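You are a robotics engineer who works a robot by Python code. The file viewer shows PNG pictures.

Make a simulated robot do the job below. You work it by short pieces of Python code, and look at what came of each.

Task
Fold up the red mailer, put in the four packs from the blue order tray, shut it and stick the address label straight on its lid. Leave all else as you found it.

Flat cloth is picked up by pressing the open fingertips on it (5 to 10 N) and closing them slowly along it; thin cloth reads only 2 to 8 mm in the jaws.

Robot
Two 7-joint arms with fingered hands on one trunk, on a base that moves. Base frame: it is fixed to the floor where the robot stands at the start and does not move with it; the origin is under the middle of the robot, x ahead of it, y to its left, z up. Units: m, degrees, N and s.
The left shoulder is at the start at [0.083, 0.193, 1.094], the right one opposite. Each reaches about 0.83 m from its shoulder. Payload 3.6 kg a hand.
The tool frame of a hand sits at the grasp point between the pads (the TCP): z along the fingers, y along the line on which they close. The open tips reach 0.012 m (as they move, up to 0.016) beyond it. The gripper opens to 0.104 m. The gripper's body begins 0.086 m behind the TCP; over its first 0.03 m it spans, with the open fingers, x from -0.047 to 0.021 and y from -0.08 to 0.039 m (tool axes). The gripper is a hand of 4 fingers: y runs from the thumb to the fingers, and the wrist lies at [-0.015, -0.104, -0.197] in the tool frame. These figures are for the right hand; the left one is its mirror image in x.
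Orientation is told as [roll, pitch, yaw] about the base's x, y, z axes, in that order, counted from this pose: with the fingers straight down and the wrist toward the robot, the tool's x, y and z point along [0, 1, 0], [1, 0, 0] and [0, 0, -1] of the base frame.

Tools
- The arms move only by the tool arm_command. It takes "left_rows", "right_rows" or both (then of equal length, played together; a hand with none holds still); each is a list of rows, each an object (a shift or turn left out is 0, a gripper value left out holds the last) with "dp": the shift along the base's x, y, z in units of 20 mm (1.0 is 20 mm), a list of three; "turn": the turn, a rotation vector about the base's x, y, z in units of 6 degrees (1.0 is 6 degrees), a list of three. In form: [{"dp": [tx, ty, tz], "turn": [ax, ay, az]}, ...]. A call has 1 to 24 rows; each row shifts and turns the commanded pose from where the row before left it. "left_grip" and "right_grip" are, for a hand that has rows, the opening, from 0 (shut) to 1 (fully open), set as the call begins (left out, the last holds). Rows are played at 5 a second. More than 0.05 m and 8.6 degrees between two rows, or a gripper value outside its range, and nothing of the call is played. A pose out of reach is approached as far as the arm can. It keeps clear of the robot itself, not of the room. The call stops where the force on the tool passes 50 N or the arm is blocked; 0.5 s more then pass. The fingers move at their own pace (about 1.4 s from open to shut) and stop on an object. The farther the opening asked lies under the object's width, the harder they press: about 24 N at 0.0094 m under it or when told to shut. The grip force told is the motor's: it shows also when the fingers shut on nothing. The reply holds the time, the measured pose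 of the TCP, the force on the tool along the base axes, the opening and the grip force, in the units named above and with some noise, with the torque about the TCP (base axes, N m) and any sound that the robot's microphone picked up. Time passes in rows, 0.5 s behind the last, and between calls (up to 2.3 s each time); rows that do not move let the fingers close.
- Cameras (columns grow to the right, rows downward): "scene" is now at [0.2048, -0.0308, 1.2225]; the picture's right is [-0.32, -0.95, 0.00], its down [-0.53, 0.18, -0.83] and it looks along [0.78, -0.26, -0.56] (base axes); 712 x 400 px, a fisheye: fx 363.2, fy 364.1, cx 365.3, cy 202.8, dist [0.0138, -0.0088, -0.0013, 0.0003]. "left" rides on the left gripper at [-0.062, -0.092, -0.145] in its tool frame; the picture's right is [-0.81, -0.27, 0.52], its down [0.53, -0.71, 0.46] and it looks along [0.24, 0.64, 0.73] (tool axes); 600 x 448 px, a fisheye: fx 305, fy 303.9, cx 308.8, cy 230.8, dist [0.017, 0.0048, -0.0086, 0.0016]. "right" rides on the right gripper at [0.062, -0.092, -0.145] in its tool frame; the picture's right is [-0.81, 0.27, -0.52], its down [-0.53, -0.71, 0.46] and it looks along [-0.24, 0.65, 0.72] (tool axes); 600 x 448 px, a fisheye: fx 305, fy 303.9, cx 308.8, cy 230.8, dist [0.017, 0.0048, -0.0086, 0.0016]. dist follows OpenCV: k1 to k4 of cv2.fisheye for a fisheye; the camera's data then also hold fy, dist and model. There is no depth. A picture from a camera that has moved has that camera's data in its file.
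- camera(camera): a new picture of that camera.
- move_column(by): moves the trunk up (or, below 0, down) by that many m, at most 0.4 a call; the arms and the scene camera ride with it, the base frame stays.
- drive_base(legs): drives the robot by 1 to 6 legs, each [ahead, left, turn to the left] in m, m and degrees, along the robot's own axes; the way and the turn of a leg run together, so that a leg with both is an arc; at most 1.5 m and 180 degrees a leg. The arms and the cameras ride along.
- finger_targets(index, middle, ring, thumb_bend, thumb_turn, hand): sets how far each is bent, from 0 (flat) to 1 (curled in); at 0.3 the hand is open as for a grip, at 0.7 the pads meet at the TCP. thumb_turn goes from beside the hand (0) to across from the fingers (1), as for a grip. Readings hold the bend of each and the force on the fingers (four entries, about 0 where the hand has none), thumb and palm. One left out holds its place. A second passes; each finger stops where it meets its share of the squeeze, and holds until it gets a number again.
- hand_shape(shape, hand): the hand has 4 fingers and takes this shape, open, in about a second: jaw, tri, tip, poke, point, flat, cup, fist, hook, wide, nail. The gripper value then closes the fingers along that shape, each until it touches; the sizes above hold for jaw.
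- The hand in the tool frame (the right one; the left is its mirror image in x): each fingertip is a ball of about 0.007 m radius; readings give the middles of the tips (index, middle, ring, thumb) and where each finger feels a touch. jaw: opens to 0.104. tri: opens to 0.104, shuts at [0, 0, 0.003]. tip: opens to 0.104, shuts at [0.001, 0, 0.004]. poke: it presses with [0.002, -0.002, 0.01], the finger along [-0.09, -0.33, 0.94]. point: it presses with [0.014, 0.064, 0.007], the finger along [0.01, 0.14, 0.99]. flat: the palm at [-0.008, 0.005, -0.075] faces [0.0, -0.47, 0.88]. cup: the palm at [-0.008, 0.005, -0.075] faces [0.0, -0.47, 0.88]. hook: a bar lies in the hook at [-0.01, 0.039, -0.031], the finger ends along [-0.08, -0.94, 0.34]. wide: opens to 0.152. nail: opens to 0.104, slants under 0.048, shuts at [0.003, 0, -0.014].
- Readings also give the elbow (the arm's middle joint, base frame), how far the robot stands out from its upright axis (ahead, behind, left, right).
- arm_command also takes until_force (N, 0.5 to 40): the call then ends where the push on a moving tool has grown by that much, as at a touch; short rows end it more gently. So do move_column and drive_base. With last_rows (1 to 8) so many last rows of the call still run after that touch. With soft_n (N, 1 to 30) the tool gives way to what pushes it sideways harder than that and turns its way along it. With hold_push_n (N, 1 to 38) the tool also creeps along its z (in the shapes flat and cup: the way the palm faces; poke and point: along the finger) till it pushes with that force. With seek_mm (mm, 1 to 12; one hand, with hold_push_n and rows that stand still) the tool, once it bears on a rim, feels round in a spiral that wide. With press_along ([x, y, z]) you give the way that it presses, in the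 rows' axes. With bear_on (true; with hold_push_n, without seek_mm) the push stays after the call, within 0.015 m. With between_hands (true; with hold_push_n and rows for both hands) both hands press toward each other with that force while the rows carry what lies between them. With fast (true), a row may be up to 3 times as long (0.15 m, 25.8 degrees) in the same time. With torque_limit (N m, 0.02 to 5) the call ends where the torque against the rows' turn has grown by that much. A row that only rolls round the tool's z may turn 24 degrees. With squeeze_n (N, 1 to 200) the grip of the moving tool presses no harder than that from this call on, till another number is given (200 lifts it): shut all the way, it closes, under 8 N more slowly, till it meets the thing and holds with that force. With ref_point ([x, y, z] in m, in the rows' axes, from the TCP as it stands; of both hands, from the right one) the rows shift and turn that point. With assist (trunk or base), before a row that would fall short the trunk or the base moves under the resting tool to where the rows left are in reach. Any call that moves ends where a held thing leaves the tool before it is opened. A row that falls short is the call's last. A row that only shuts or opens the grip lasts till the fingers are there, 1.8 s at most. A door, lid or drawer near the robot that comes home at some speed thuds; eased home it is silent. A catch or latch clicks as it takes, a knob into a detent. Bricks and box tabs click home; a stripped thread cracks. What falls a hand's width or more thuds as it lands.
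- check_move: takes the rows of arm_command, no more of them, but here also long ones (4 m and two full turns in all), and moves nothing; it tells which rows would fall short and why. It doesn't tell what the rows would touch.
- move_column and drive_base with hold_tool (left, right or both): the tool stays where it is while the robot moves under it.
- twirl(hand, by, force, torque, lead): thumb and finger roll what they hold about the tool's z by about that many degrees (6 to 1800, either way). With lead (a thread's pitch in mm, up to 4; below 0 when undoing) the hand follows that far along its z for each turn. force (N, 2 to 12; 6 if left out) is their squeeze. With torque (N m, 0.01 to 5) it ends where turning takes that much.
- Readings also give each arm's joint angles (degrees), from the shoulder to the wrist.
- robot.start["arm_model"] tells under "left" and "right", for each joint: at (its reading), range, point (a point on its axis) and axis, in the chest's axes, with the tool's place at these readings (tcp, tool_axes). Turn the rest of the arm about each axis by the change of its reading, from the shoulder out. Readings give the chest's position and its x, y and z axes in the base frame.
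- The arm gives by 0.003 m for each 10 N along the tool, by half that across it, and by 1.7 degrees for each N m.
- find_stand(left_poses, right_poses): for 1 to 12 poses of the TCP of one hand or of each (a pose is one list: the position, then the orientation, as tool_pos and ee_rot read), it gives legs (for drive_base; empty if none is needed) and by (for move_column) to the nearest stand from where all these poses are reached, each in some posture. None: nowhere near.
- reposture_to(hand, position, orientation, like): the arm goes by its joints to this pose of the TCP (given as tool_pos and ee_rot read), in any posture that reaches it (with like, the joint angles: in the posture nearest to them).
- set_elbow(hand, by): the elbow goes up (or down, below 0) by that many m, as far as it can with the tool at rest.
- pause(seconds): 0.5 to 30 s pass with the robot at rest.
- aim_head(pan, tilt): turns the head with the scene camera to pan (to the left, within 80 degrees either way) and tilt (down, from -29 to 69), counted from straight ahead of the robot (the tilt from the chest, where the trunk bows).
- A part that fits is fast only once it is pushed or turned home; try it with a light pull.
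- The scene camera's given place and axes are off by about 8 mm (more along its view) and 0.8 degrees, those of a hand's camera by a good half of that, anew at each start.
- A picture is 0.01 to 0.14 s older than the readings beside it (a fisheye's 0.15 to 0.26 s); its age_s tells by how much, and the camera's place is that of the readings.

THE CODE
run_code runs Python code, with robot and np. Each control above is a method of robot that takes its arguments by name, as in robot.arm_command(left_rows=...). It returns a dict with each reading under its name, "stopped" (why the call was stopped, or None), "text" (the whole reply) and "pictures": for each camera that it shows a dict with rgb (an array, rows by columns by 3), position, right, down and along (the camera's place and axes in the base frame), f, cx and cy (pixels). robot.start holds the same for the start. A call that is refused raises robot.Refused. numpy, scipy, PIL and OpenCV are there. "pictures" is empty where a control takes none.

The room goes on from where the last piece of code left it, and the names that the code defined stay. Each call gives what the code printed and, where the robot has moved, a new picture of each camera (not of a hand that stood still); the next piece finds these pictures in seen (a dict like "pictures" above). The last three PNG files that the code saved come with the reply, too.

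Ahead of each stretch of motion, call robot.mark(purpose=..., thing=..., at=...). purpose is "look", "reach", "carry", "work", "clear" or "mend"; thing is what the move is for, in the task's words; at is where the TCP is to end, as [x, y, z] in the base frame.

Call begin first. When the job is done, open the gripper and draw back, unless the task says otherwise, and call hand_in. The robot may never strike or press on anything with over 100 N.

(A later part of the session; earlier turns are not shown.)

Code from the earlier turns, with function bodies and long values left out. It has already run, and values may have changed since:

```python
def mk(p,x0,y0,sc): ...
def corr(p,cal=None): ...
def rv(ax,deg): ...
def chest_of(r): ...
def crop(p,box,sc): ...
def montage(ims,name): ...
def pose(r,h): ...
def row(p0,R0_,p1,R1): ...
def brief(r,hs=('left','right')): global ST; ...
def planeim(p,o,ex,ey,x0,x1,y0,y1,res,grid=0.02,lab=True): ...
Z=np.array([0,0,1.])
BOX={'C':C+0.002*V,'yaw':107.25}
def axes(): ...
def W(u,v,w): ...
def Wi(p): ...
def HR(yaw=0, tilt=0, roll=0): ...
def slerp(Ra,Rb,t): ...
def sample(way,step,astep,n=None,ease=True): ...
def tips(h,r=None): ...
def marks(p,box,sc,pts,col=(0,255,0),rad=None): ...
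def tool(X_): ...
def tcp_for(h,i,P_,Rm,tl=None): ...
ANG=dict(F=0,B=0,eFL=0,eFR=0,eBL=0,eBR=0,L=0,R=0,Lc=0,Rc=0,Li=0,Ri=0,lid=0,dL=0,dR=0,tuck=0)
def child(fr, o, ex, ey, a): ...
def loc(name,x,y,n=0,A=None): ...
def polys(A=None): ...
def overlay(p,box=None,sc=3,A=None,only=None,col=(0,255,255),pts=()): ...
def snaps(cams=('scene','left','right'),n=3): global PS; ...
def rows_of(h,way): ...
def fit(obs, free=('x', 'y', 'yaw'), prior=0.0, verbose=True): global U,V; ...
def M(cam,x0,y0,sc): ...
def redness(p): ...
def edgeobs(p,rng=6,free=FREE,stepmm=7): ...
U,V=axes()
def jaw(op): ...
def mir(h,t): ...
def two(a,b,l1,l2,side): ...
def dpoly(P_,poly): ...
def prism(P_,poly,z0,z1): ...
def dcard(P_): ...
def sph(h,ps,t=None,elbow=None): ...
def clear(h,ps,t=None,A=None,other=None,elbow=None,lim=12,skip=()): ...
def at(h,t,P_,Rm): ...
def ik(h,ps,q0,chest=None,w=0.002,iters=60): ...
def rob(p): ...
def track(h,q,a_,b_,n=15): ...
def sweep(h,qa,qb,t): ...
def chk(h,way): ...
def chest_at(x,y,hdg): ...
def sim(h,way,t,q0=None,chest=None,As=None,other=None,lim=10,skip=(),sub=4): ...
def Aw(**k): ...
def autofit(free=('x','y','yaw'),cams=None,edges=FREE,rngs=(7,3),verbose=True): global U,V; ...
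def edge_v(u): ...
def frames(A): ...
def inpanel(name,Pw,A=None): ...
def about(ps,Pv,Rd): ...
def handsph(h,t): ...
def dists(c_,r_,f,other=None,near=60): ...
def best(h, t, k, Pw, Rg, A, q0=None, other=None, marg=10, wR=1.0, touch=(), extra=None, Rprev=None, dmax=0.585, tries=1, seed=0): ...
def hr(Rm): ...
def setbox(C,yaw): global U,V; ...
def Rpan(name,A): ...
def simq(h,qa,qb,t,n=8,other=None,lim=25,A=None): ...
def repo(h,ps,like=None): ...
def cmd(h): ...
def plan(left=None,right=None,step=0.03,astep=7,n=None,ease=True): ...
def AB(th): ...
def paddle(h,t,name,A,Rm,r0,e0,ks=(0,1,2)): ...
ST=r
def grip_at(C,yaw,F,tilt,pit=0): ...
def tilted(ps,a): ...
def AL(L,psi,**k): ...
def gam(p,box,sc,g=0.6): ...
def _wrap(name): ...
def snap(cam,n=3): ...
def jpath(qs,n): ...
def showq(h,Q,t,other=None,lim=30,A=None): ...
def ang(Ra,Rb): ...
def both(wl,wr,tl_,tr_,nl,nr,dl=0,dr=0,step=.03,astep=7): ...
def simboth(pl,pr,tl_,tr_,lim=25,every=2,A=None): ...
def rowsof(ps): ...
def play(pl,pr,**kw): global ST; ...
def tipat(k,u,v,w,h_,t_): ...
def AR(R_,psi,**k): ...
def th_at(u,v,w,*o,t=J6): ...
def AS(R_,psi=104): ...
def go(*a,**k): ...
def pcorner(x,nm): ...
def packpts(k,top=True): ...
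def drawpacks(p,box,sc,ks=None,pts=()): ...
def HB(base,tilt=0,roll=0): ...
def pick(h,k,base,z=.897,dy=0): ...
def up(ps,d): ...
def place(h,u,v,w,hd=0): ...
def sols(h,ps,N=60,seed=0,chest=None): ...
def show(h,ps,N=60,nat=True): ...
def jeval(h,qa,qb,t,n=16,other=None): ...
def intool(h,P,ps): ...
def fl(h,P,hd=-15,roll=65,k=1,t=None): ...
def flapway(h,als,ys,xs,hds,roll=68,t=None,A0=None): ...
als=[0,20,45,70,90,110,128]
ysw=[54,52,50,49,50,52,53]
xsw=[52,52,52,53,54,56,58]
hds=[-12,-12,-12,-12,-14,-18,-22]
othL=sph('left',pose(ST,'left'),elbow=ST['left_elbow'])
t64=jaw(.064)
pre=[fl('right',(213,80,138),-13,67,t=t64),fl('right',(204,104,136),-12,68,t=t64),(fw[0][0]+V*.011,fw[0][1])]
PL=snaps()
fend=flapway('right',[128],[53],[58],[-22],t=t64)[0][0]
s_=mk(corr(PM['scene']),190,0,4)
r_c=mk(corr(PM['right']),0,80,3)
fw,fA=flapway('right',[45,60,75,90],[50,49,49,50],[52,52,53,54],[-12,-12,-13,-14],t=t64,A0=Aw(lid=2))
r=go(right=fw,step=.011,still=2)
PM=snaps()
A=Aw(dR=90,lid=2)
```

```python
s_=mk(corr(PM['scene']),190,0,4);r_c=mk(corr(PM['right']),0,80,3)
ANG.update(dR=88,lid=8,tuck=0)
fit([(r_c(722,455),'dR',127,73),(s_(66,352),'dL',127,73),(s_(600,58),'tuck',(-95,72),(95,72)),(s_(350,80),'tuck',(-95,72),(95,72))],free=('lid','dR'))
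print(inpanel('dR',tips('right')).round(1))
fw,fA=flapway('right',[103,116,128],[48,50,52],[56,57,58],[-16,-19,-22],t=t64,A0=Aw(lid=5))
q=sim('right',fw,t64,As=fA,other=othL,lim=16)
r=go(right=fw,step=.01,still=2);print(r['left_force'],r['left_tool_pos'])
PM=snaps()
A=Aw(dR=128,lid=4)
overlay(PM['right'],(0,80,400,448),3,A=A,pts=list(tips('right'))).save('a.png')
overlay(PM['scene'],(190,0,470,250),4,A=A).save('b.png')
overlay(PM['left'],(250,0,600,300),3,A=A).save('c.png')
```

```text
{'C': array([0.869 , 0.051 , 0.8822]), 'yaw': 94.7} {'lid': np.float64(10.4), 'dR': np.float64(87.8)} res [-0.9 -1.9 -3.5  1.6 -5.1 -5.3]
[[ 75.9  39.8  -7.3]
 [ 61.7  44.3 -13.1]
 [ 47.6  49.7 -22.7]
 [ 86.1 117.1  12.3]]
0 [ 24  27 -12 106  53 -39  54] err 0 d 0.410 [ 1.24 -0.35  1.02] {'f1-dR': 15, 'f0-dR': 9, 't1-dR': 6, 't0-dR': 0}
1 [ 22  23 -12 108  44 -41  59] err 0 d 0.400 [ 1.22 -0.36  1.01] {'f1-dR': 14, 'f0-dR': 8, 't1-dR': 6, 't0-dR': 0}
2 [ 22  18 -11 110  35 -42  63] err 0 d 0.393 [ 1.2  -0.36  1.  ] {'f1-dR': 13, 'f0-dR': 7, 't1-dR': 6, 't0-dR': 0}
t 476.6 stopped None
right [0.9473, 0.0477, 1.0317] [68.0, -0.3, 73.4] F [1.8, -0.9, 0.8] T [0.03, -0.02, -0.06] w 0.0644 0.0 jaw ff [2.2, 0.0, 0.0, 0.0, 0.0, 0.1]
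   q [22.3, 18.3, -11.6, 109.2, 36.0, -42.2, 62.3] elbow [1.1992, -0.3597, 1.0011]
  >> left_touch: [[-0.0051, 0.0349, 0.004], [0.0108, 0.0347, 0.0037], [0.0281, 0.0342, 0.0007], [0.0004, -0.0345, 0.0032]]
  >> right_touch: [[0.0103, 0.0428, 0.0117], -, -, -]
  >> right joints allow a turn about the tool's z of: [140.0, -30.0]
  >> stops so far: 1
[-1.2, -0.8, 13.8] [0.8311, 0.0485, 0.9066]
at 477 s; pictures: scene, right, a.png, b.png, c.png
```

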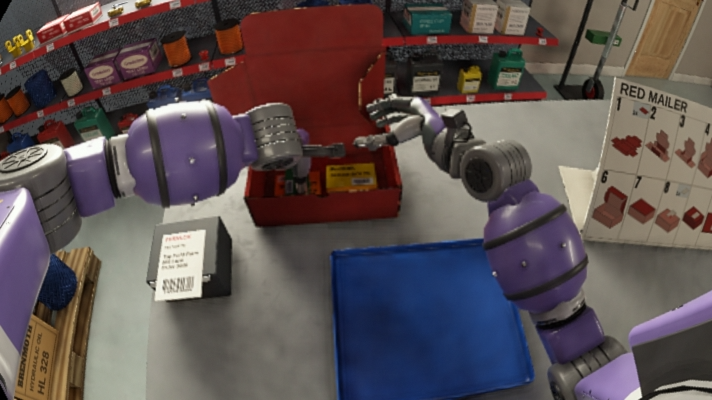

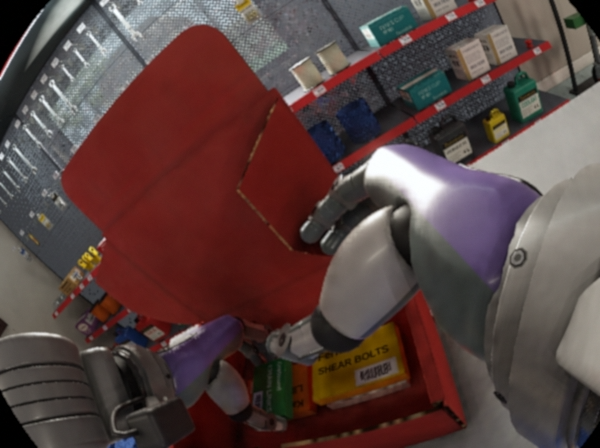

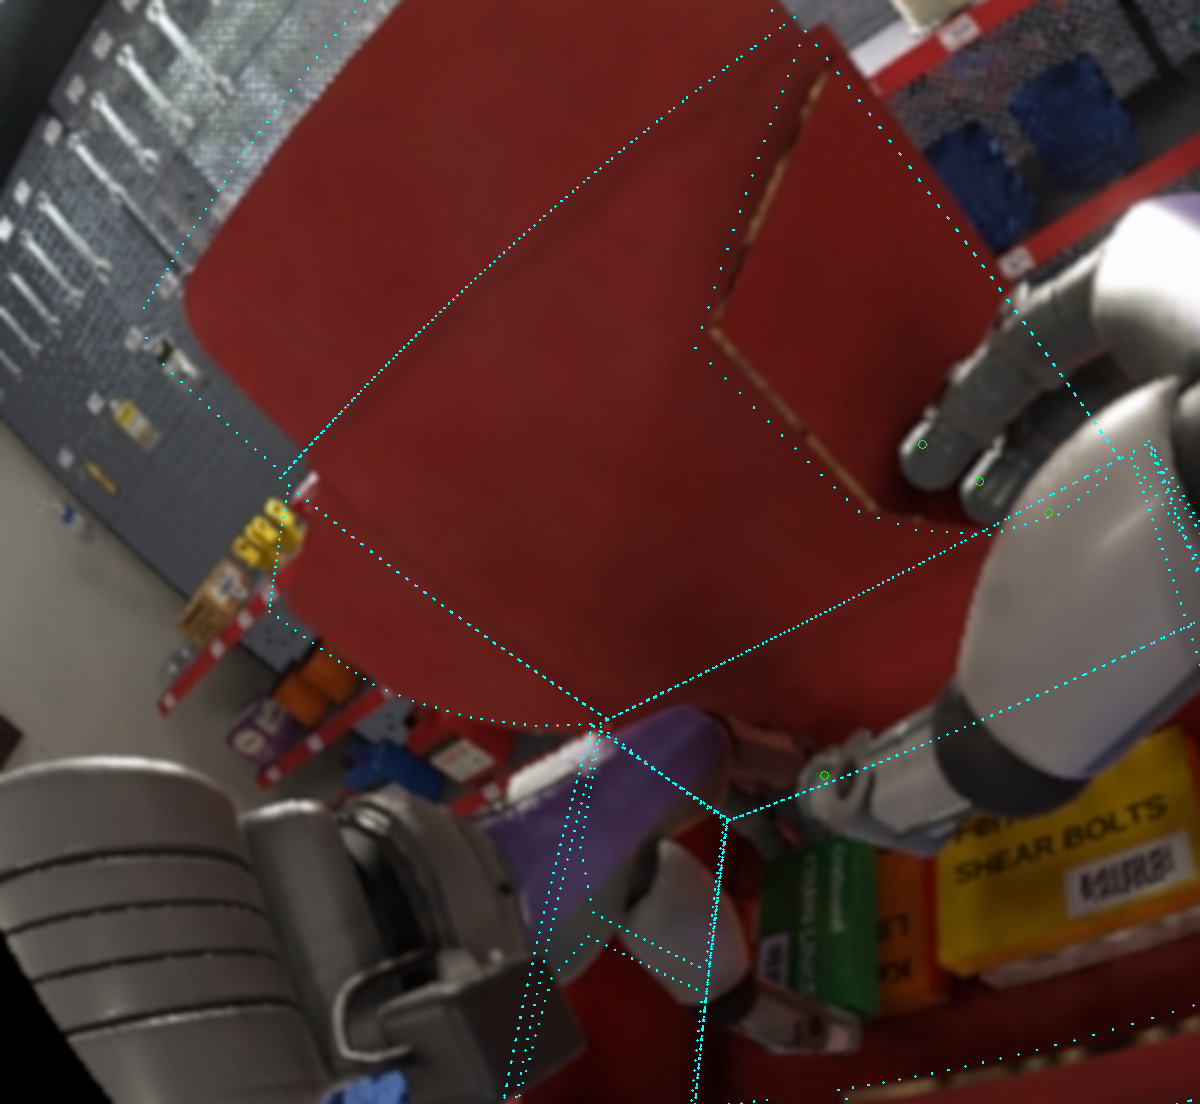

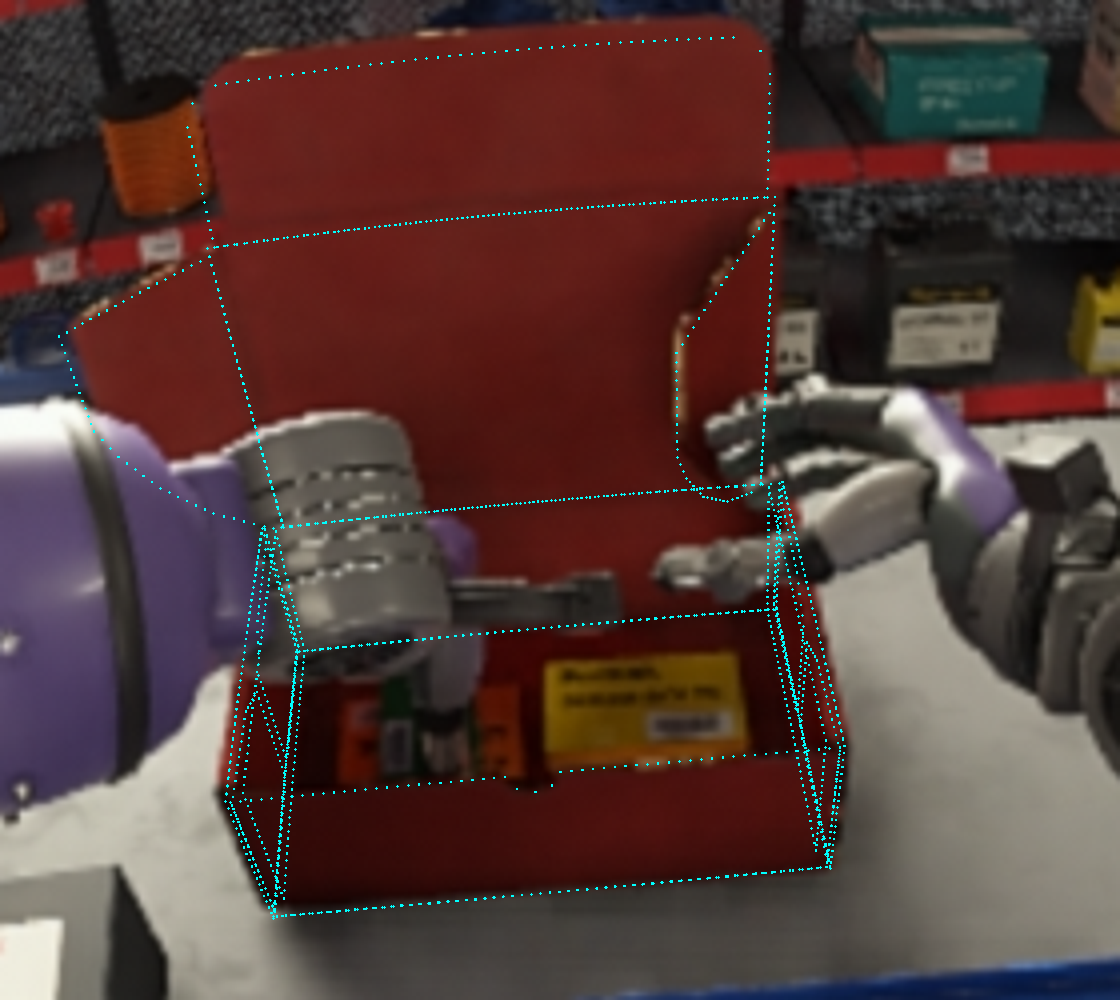

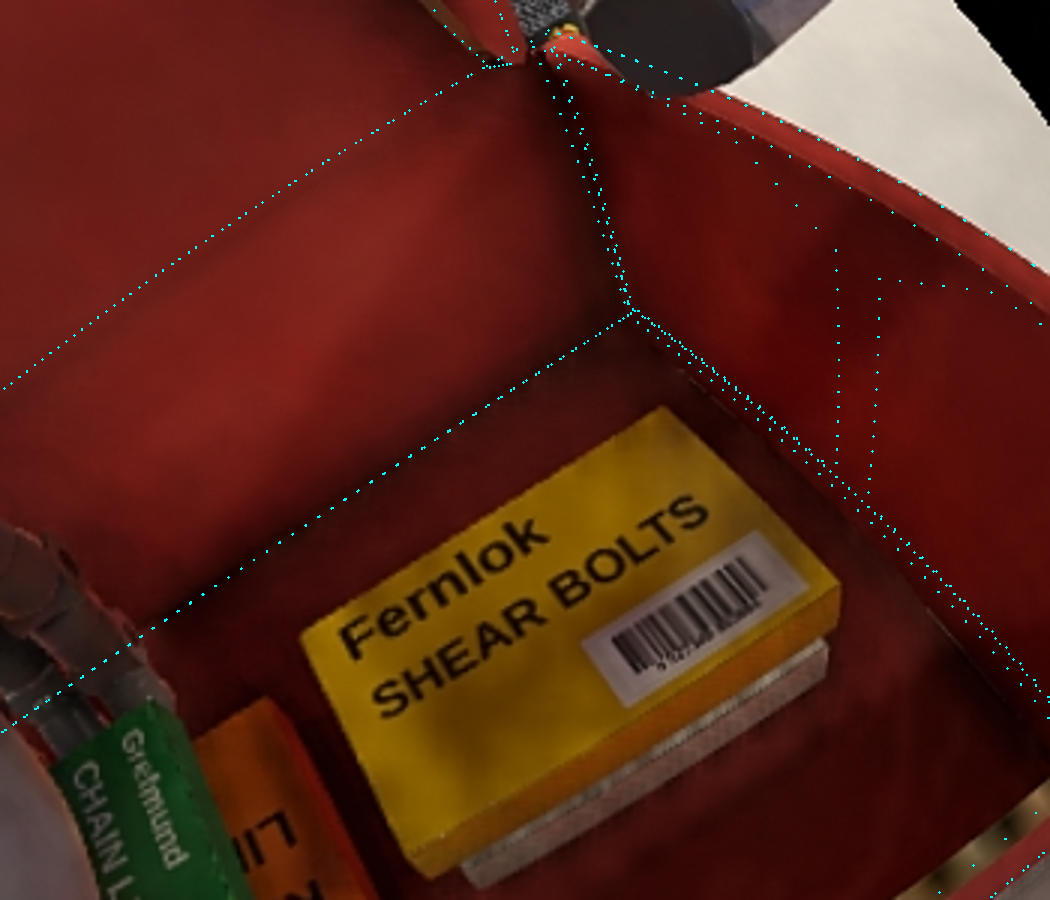

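```python
ANG.update(dR=128,lid=0)
print(inpanel('dR',tips('right')).round(1))
fw,fA=flapway('right',[134,118,102,88,74],[54,53,52,52,54],[58,57,56,55,55],[-23,-20,-17,-14,-12],t=t64,A0=Aw(lid=0))
r=go(right=fw[:1],step=.004,still=1)
robot.mark(purpose='clear',thing='right dust flap',at=[float(x) for x in fw[-1][0]])
r=go(right=fw[1:],step=.014,still=1)
PM=snaps()
A=Aw(dR=90,lid=0)
overlay(PM['right'],(0,80,400,448),3,A=A,pts=list(tips('right'))).save('a.png')
overlay(PM['scene'],(190,0,470,250),4,A=A).save('b.png')
overlay(PM['left'],(250,0,600,300),3,A=A).save('c.png')
```

```text
[[ 70.1  57.9 -11.3]
 [ 55.3  56.1 -17.3]
 [ 40.7  53.  -27. ]
 [ 65.7 133.7 -37.6]]
t 477.6 stopped None
right [0.9377, 0.0522, 1.034] [68.0, 0.2, 71.6] F [1.9, -1.5, 1.1] T [0.02, 0.01, -0.12] w 0.0645 0.0 jaw ff [2.4, 0.1, 0.1, 0.0, 0.0, 0.1]
   q [23.0, 15.2, -11.5, 109.1, 31.5, -43.6, 64.2] elbow [1.1818, -0.357, 0.9985]
  >> left_touch: [[-0.0059, 0.0358, 0.0041], [0.0112, 0.0351, 0.0041], [0.0276, 0.0343, 0.0012], [-0.0004, -0.035, 0.0033]]
  >> right_touch: [[0.0095, 0.0415, 0.012], -, -, -]
  >> right joints allow a turn about the tool's z of: [140.0, -330.0]
  >> stops so far: 1
t 479.8 stopped None
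right [1.0011, 0.0585, 1.031] [68.1, 0.1, 82.6] F [-0.4, 1.0, -0.1] T [-0.01, 0.03, -0.02] w 0.065 0.1 jaw ff [0.0, 0.0, 0.0, 0.0, 0.0, 0.0]
   q [27.6, 34.4, -14.5, 100.0, 69.6, -37.0, 44.0] elbow [1.2735, -0.3367, 1.0424]
  >> left_touch: [[-0.006, 0.0347, 0.0033], [0.0109, 0.0347, 0.0041], [0.0268, 0.0338, 0.0008], [0.0001, -0.0345, 0.0035]]
  >> right joints allow a turn about the tool's z of: [160.0, -10.0]
  >> stops so far: 1
at 480 s; pictures: scene, right, a.png, b.png, c.png
```

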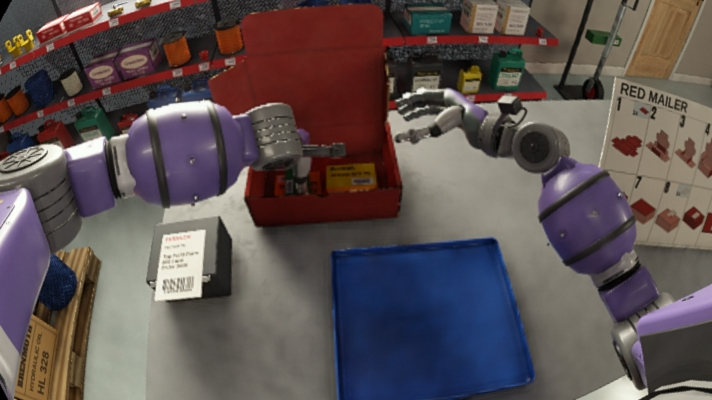

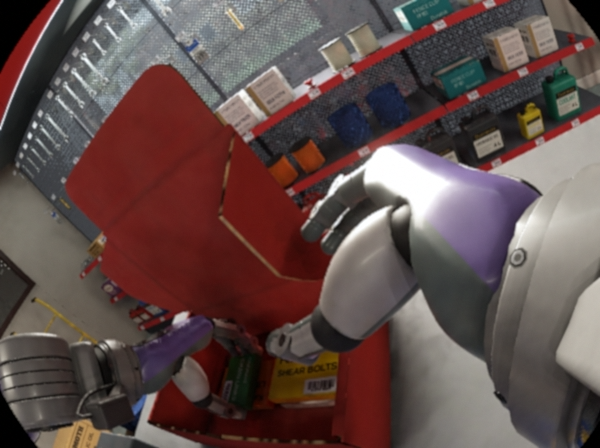

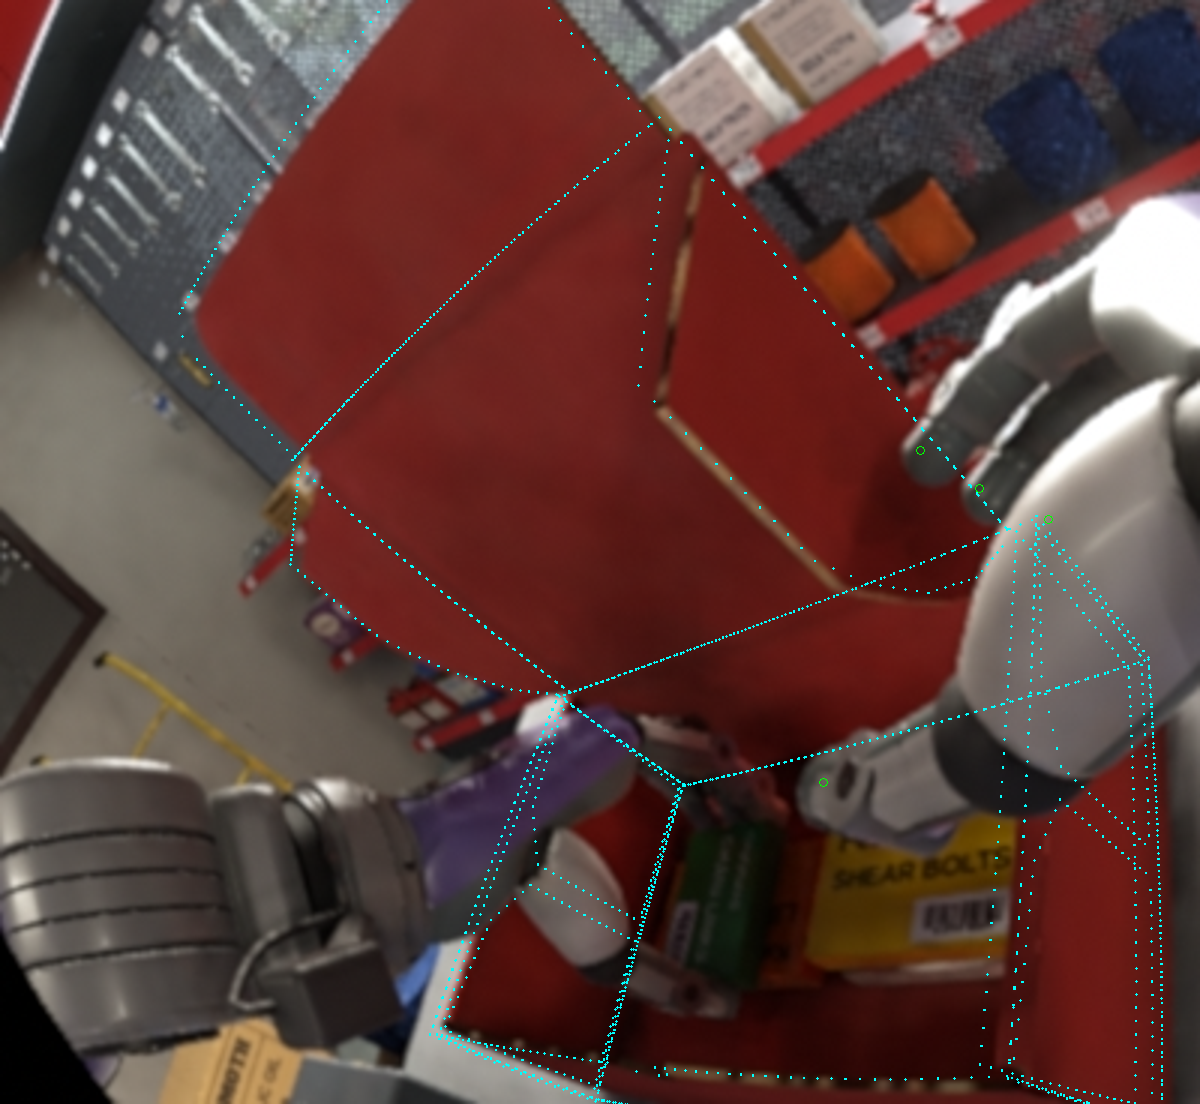

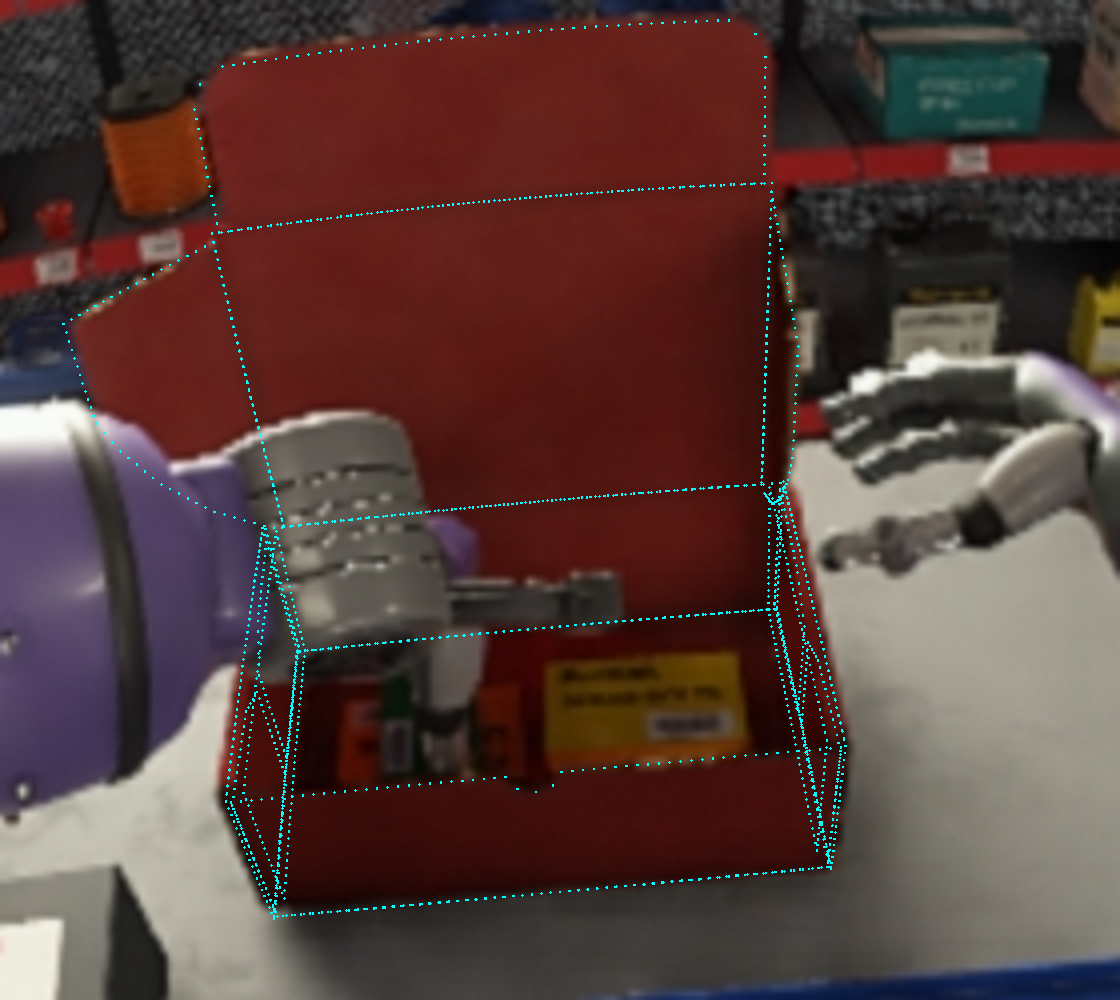

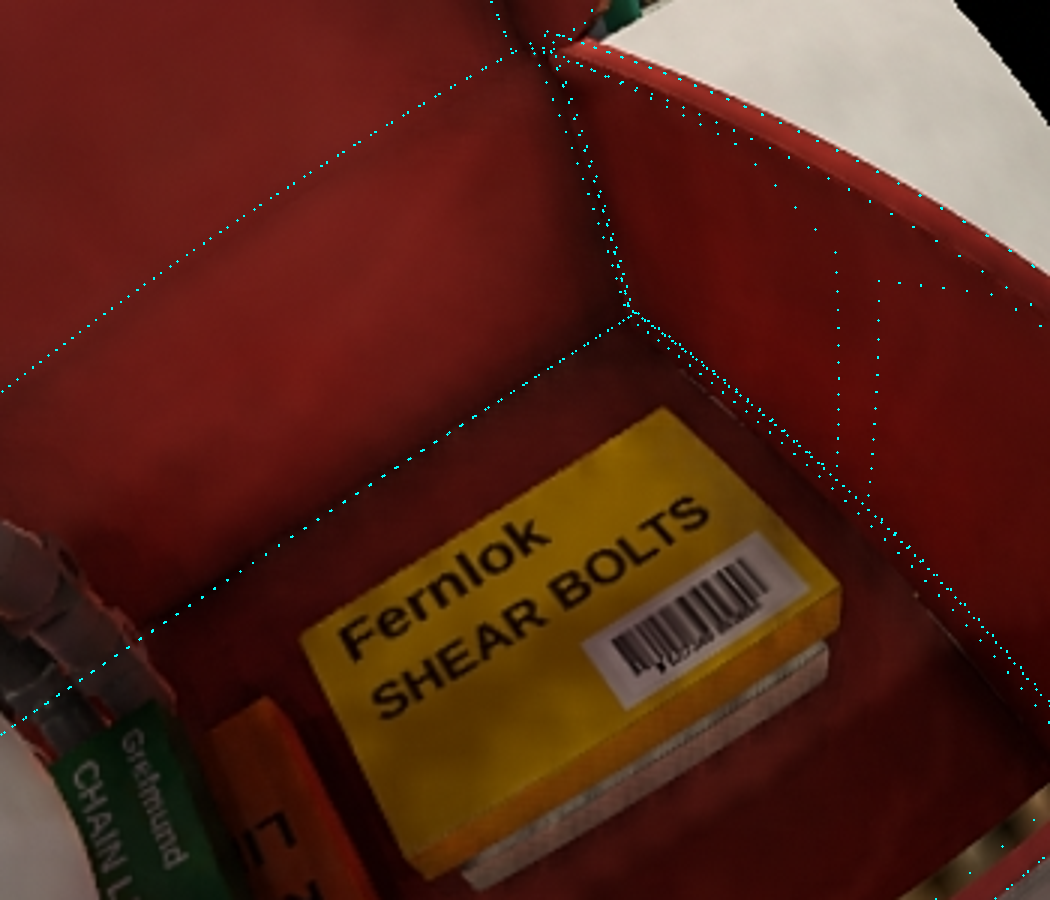

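```python
ANG.update(dR=90,lid=-.5,tuck=0)
othL=sph('left',pose(ST,'left'),elbow=ST['left_elbow'])
def tuckpose(b,tau,gam_=25,u=76,L=57,lid=0,n=-1):
    A=Aw(tuck=b,lid=lid);Rm=rv(U,tau)@HR(0,0,gam_)
    return at('right',[0,0,.0035],W(*loc('tuck',u,L,n,A)),Rm),A
t0=jaw(.002)
for gam_,u in ((20,76),(30,70),(35,60)):
    print(gam_,u)
    L_=[tuckpose(b,tau,gam_,u) for b,tau in ((0,8),(10,28),(22,42),(50,55),(80,68),(100,80),(117,90))]
    q=sim('right',[x[0] for x in L_],t0,As=[x[1] for x in L_],other=othL,lim=30,skip=('tuck',))
```

```text
20 76
0 [ 80  25 -40  87  44 -79  46] err 0 d 0.476 [ 1.2  -0.16  1.19] {}
1 [ 68  31 -40 105  27 -65  52] err 0 d 0.414 [ 1.23 -0.19  1.15] {}
2 [ 58  33 -39 112   9 -54  57] err 0 d 0.383 [ 1.25 -0.23  1.11] {}
3 [ 44  32 -36 117 -13 -42  63] err 0 d 0.364 [ 1.25 -0.27  1.07] {}
4 [ 28  22 -26 113 -40 -20  70] err 0 d 0.382 [ 1.21 -0.34  1.01] {'t2-dR': 30}
5 [ 19  -6  -2 102 -60  18  64] err 0 d 0.424 [ 1.08 -0.39  0.98] {'t2-dR': 15, 'f2-dR': 23, 'th-dR': 23, 't3-dR': 30, 't1-dR': 27, 'cam-hand': 27}
6 [ 22 -15  10  89 -52  41  46] err 0 d 0.470 [ 1.03 -0.38  1.  ] {'t2-dR': 3, 'f1-dR': 21, 'f2-dR': 8, 'th-dR': 19, 't3-dR': 29, 't1-dR': 20}
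30 70
0 [ 76  26 -36  87  49 -73  47] err 0 d 0.475 [ 1.21 -0.17  1.18] {}
1 [ 63  31 -35 103  34 -57  49] err 0 d 0.420 [ 1.24 -0.21  1.13] {}
2 [ 53  32 -33 110  20 -44  51] err 0 d 0.394 [ 1.25 -0.24  1.1 ] {}
3 [ 39  30 -28 114   3 -29  51] err 0 d 0.378 [ 1.24 -0.29  1.05] {}
4 [ 27  21 -21 109 -11  -7  48] err 0 d 0.397 [ 1.21 -0.34  1.01] {'t2-dR': 30}
5 [ 24  12 -14  98 -17  16  41] err 0 d 0.437 [ 1.17 -0.36  0.99] {'t2-dR': 17, 'f2-dR': 23, 'th-dR': 23}
6 [ 25   7 -10  85 -18  35  34] err 0 d 0.481 [ 1.14 -0.35  0.99] {'t2-dR': 10, 'f1-dR': 25, 'f2-dR': 11, 'th-dR': 17, 't1-dR': 27}
35 60
0 [ 74  26 -34  87  51 -70  47] err 0 d 0.476 [ 1.21 -0.17  1.17] {}
1 [ 61  30 -33 102  37 -53  48] err 0 d 0.425 [ 1.23 -0.21  1.12] {}
2 [ 51  31 -31 108  25 -39  47] err 0 d 0.402 [ 1.24 -0.24  1.09] {}
3 [ 39  29 -27 111  12 -24  45] err 0 d 0.388 [ 1.24 -0.29  1.05] {}
4 [ 29  23 -23 106   2  -3  40] err 0 d 0.407 [ 1.22 -0.33  1.02] {}
5 [ 27  18 -20  96  -3  18  35] err 0 d 0.447 [ 1.19 -0.34  1.  ] {'t2-dR': 25, 'f2-dR': 28, 'th-dR': 27}
6 [ 29  14 -19  83  -5  37  30] err 0 d 0.489 [ 1.17 -0.33  1.  ] {'t2-dR': 21, 'f2-dR': 19, 'palm-dR': 27, 'th-dR': 20}
at 480 s; pictures: none, as the robot has not moved
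```

```python
pT,AT=tuckpose(0,8,35,60,lid=-1.5)
t36=jaw(.036)
wayT=[(W(162,15,195),HR(-7,0,57)),(W(160,68,275),rv(U,4)@HR(0,0,43)),(pT[0]+U*.05+Z*.008,pT[1]),pT]
print(Wi(pT[0]))
ps_=sample([pose(ST,'right')]+wayT,.03,7,12)
q=sim('right',ps_,jaw(.05),other=othL,lim=16,sub=1)
print(chk('right',wayT+[tuckpose(b,tau,35,60)[0] for b,tau in ((10,28),(22,42),(50,58),(80,76),(103,90))]))
```

```text
[ 62.0075  87.7549 301.7389]
0 [ 30  36 -15 100  70 -40  45] err 0 d 0.431 [ 1.28 -0.33  1.05] {}
1 [ 35  39 -16  99  70 -46  45] err 0 d 0.434 [ 1.29 -0.31  1.07] {}
2 [ 41  41 -17  98  71 -51  44] err 0 d 0.440 [ 1.3  -0.29  1.09] {}
3 [ 47  40 -20  95  71 -55  43] err 0 d 0.448 [ 1.29 -0.27  1.1 ] {}
4 [ 54  40 -22  92  70 -59  41] err 0 d 0.459 [ 1.29 -0.25  1.12] {}
5 [ 60  38 -24  89  70 -63  39] err 0 d 0.471 [ 1.28 -0.23  1.14] {}
6 [ 66  37 -26  85  69 -66  37] err 0 d 0.482 [ 1.27 -0.21  1.15] {}
7 [ 69  35 -29  86  64 -67  39] err 0 d 0.481 [ 1.26 -0.2   1.16] {}
8 [ 73  32 -32  85  60 -68  41] err 0 d 0.482 [ 1.24 -0.18  1.17] {}
9 [ 75  30 -34  85  56 -69  43] err 0 d 0.482 [ 1.23 -0.18  1.18] {}
10 [ 75  27 -35  85  54 -68  46] err 0 d 0.481 [ 1.22 -0.17  1.18] {}
11 [ 75  26 -36  85  52 -68  47] err 0 d 0.481 [ 1.21 -0.17  1.17] {}
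every row is in reach
at 480 s; pictures: scene
```

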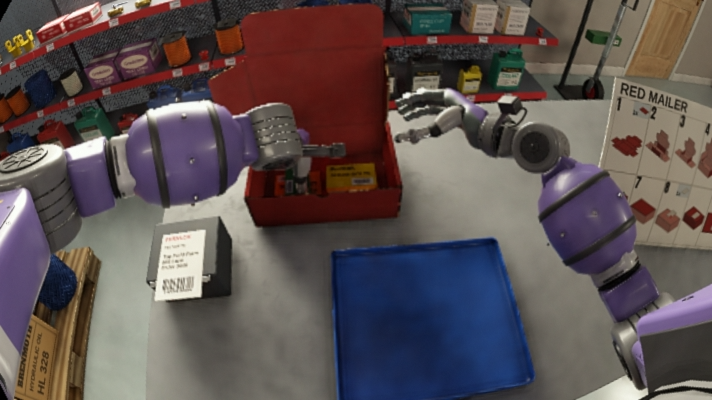

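```python
pT,AT=tuckpose(0,8,35,60,lid=0)
wayT=[(W(162,15,195),HR(-7,0,57)),(W(160,68,275),rv(U,4)@HR(0,0,43)),(pT[0]+U*.05+Z*.008,pT[1]),pT]
robot.mark(purpose='reach',thing='tuck flap of the red mailer',at=[float(x) for x in pT[0]])
r=go(right=wayT,step=.03,right_grip=.42)
PN=snaps(('scene','right'))
overlay(PN['right'],(100,150,450,448),3,pts=list(tips('right'))).save('a.png')
overlay(PN['scene'],(190,0,470,150),4,pts=list(tips('right'))).save('b.png')
print(inpanel('tuck',tips('right')).round(1))
```

```text
t 482.4 stopped None
right [0.9238, 0.1382, 1.1837] [34.9, -7.8, 94.6] F [-1.2, -0.1, 0.4] T [0.03, 0.03, 0.0] w 0.0433 0.1 jaw ff [0.0, 0.1, 0.1, 0.0, 0.0, 0.1]
   q [74.3, 26.0, -35.4, 86.9, 51.4, -69.3, 47.8] elbow [1.2084, -0.1723, 1.1709]
  >> left_touch: [[-0.0059, 0.0349, 0.0041], [0.0115, 0.0344, 0.0039], [0.0276, 0.0343, 0.0018], [0.0002, -0.0348, 0.0033]]
  >> right joints allow a turn about the tool's z of: [100.0, -90.0]
  >> stops so far: 1
[[ 54.   64.  -27.4]
 [ 68.   54.1 -28.9]
 [ 83.9  49.1 -30.9]
 [ 59.2  52.4  28.8]]
at 482 s; pictures: scene, right, a.png, b.png
```

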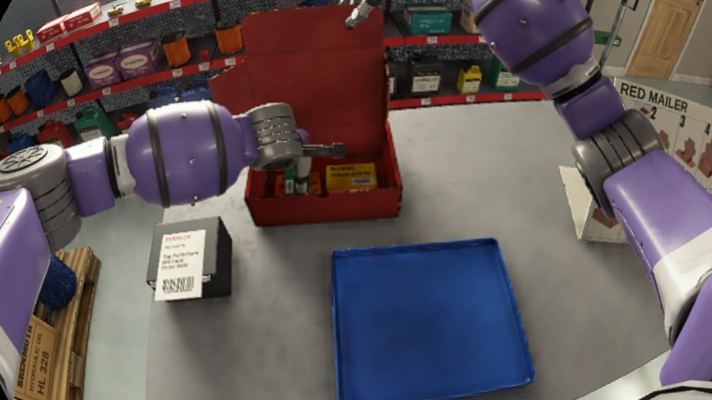

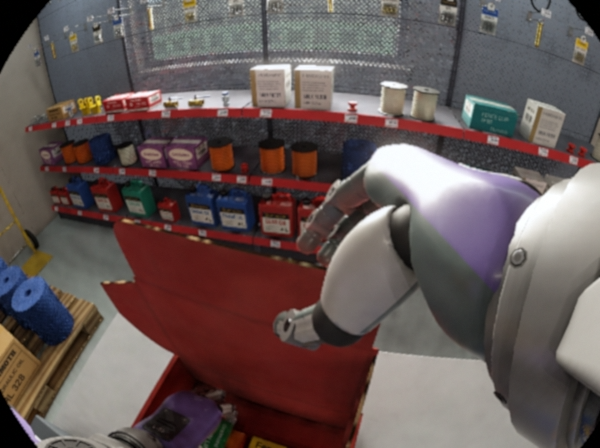

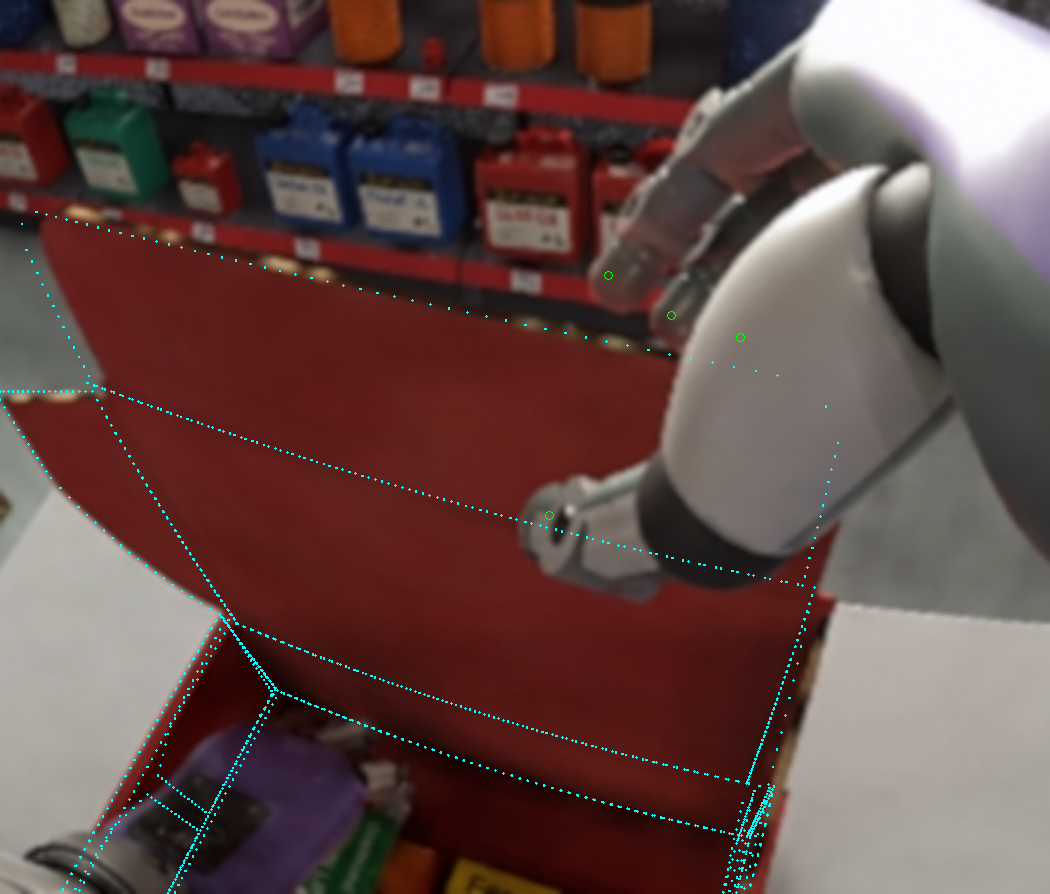

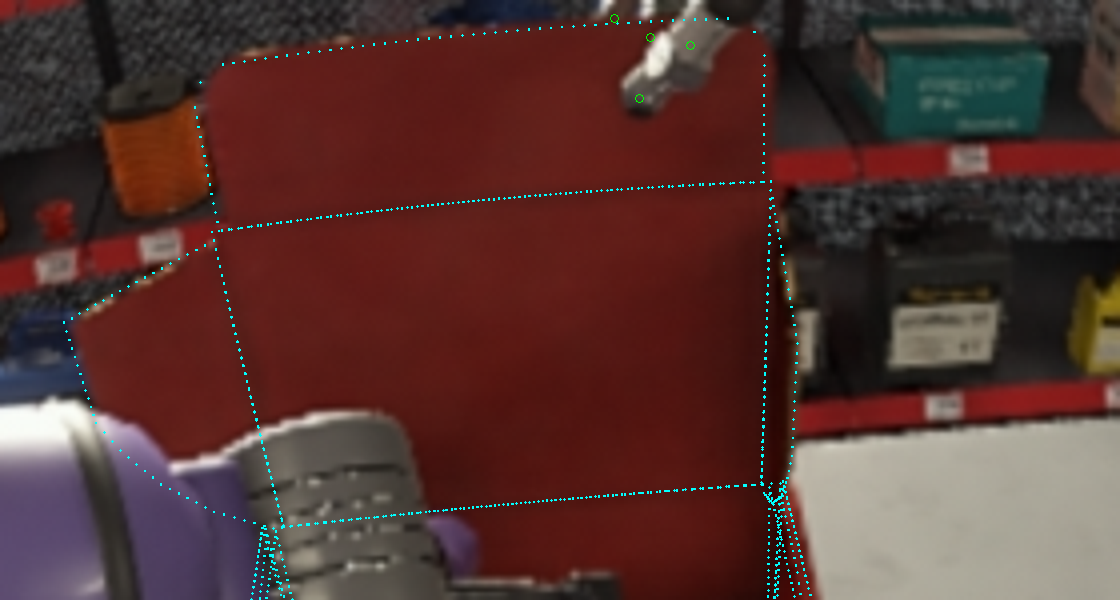

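```python
robot.mark(purpose='work',thing='crease the tuck flap of the red mailer',at=[float(x) for x in tuckpose(103,90,35,60)[0][0]])
r=robot.arm_command(right_rows=[{'dp':[0,0,0]}],right_grip=0,squeeze_n=200);brief(r,['right'])
print(inpanel('tuck',tips('right')).round(1))
Lp=float(inpanel('tuck',tips('right'))[3,1])
tw=lambda b,tau,lid=2:tuckpose(b,tau,35,60,L=Lp,lid=lid)[0]
r=go(right=[tw(5,22,1.5),tw(14,36),tw(26,46),tw(40,53),tw(55,60)],step=.008,astep=6,still=2);print(r['left_force'])
PN=snaps(('scene','right'))
A=Aw(tuck=55,lid=2)
overlay(PN['right'],(50,50,450,448),3,A=A,pts=list(tips('right'))).save('a.png')
overlay(PN['scene'],(190,0,470,150),4,A=A,pts=list(tips('right'))).save('b.png')
print(inpanel('tuck',tips('right'),A).round(1))
```

```text
t 485.1 stopped None
right [0.9223, 0.1383, 1.1839] [34.9, -7.8, 94.6] F [-1.2, 0.7, 0.8] T [0.02, 0.02, 0.08] w 0.0 24.7 jaw ff [13.9, 5.0, 3.7, 0.0, 22.6, 0.0]
   q [74.2, 25.9, -35.4, 86.7, 51.5, -69.2, 47.5] elbow [1.2084, -0.1723, 1.1709]
  >> left_touch: [[-0.0051, 0.0349, 0.0035], [0.0107, 0.0352, 0.0035], [0.0286, 0.034, 0.0003], [-0.0004, -0.0356, 0.0031]]
  >> right_touch: [[0.0063, -0.0008, 0.0049], [-0.0092, -0.0017, 0.0034], [-0.0277, -0.0023, 0.0003], [-0.0005, -0.0036, 0.003]]
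  >> right joints allow a turn about the tool's z of: [100.0, -80.0]
  >> stops so far: 1
[[53.9 60.1 -3.2]
 [67.5 51.5 -2.9]
 [83.3 42.9 -2.8]
 [59.2 57.3  8.3]]
t 488.0 stopped None
right [0.9301, 0.0797, 1.1669] [34.9, -61.0, 95.4] F [-5.2, -4.3, 11.6] T [0.01, -0.1, 0.07] w 0.0 24.0 jaw ff [18.3, 5.8, 4.8, 0.1, 22.6, 0.0]
   q [35.2, 28.0, -25.0, 112.1, 7.9, -17.1, 44.0] elbow [1.2358, -0.3049, 1.0376]
  >> left_touch: [[-0.0058, 0.0357, 0.0044], [0.0114, 0.0364, 0.0046], [0.0282, 0.0343, 0.0002], [-0.0001, -0.0342, 0.0024]]
  >> right_touch: [[0.0077, 0.0035, 0.0032], [-0.0117, -0.0009, 0.0023], [-0.0258, -0.004, -0.0009], [0.0003, -0.0011, 0.0028]]
  >> right joints allow a turn about the tool's z of: [60.0, -290.0]
  >> stops so far: 1
[1.6, 2.2, 14.8]
[[ 55.   66.9 -14.8]
 [ 70.7  57.4 -10.5]
 [ 84.6  52.1  -8.3]
 [ 60.8  65.6  -1. ]]
at 488 s; pictures: scene, right, a.png, b.png
```

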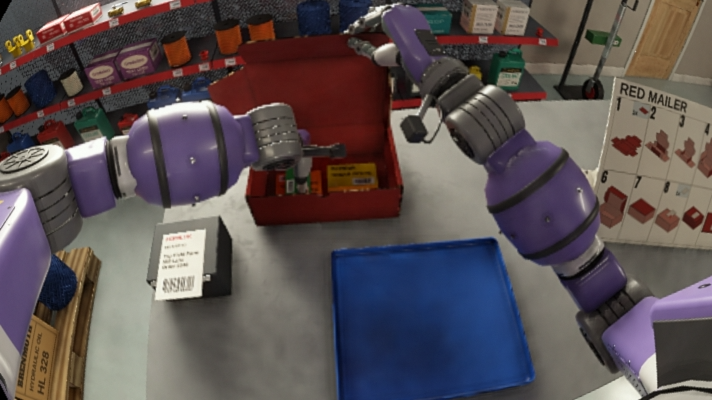

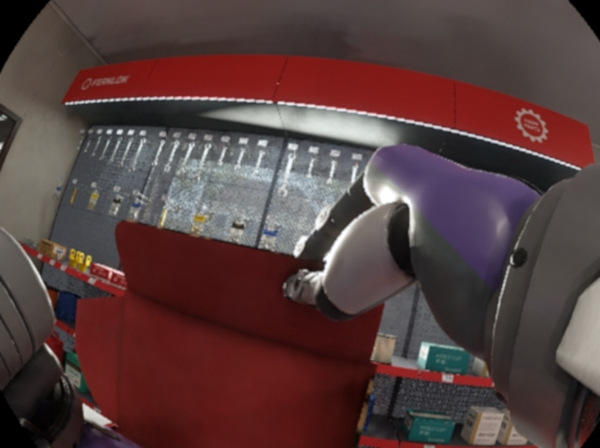

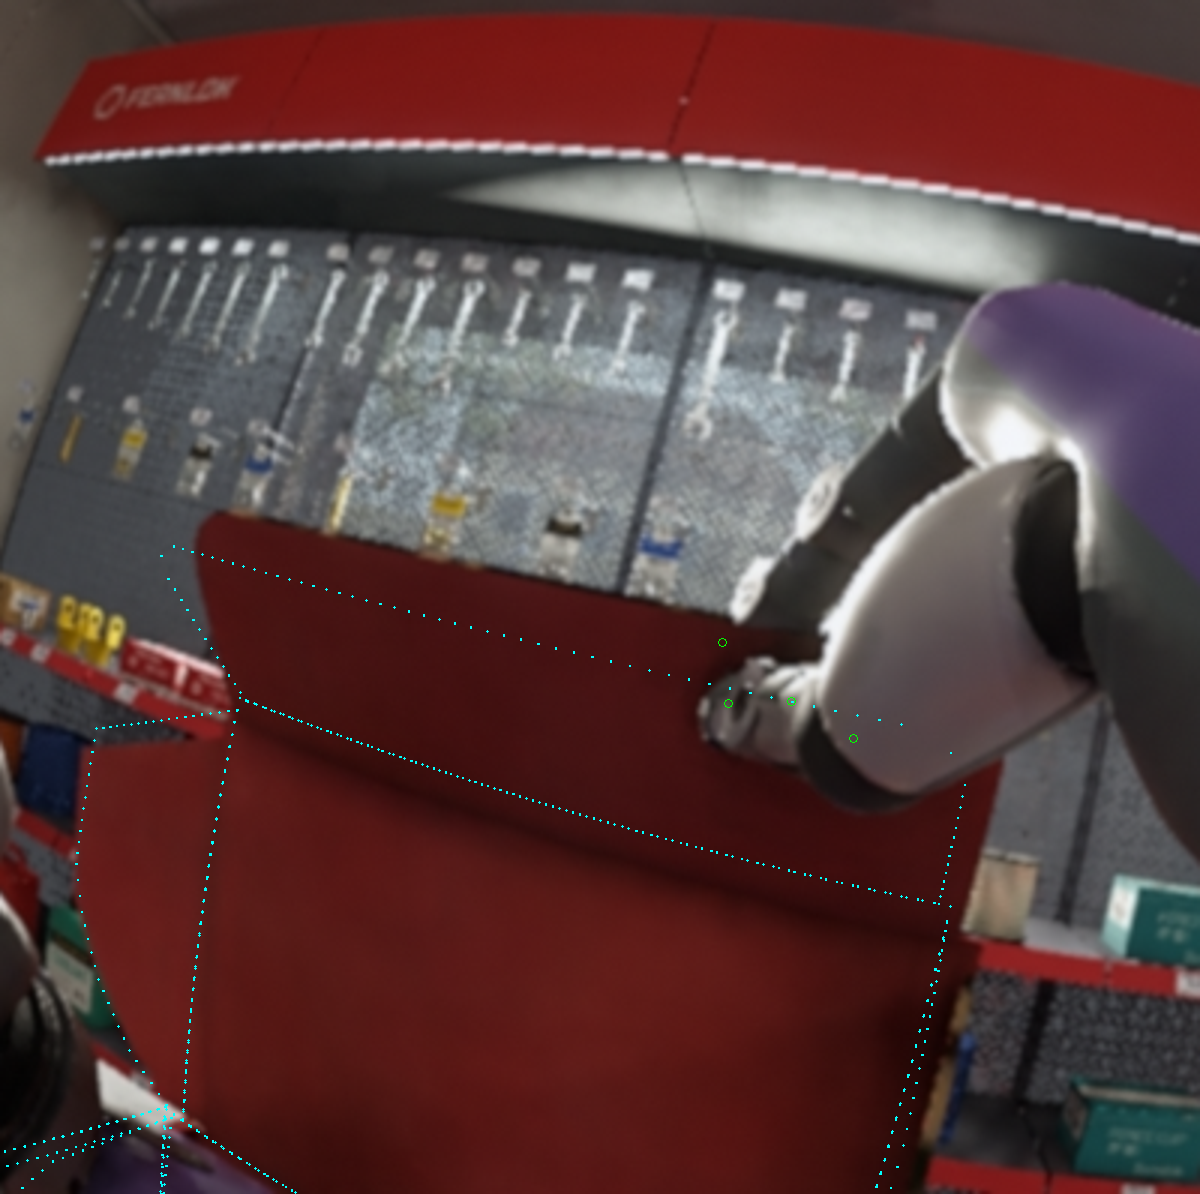

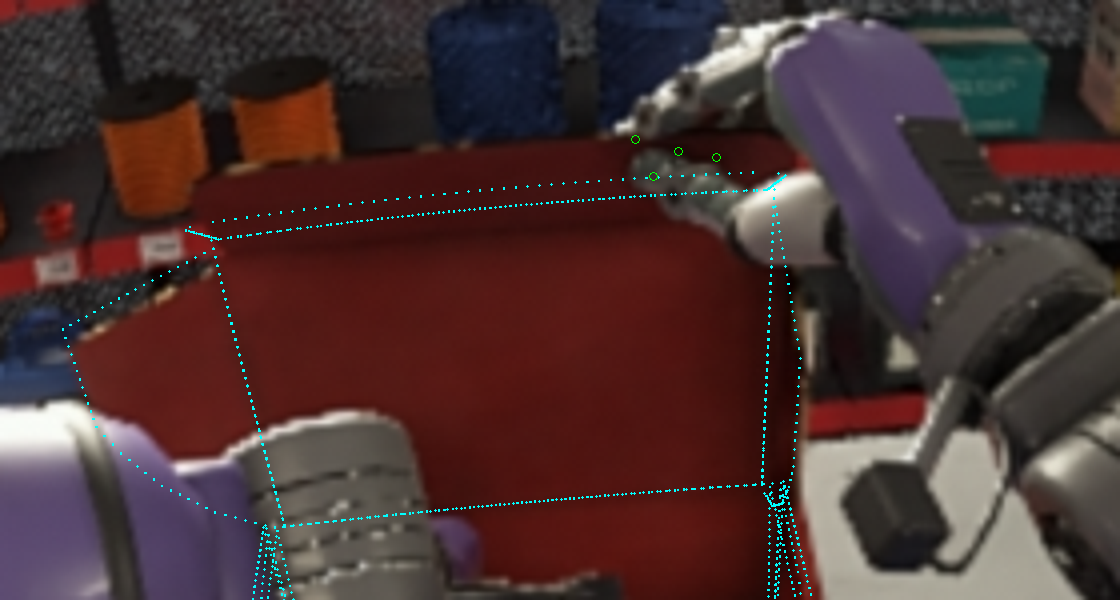

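```python
s_=mk(corr(PN['scene']),190,0,4);r_c=mk(corr(PN['right']),50,50,3)
ANG.update(tuck=35,lid=7)
fit([(s_(70,345),'dL',127,73),(s_(500,141),'tuck',(-95,72),(95,72)),(s_(300,160),'tuck',(-95,72),(95,72)),(s_(500,233),'tuck',(-95,0),(95,0)),(r_c(400,548),'tuck',(-95,72),(95,72)),(r_c(600,590),'tuck',(-95,72),(95,72)),(r_c(600,846),'tuck',(-95,0),(95,0))],free=('lid','tuck'))
print(inpanel('tuck',tips('right')).round(1))
```

```text
{'C': array([0.869 , 0.051 , 0.8822]), 'yaw': 94.7} {'lid': np.float64(6.3), 'tuck': np.float64(34.5)} res [-3.  -0.6 -2.1 -2.7  2.6  1.6  1.3  5.1]
[[55.  61.2 -5. ]
 [70.7 51.  -3.6]
 [84.6 45.2 -2.9]
 [60.8 56.1  7.9]]
at 488 s; pictures: none, as the robot has not moved
```

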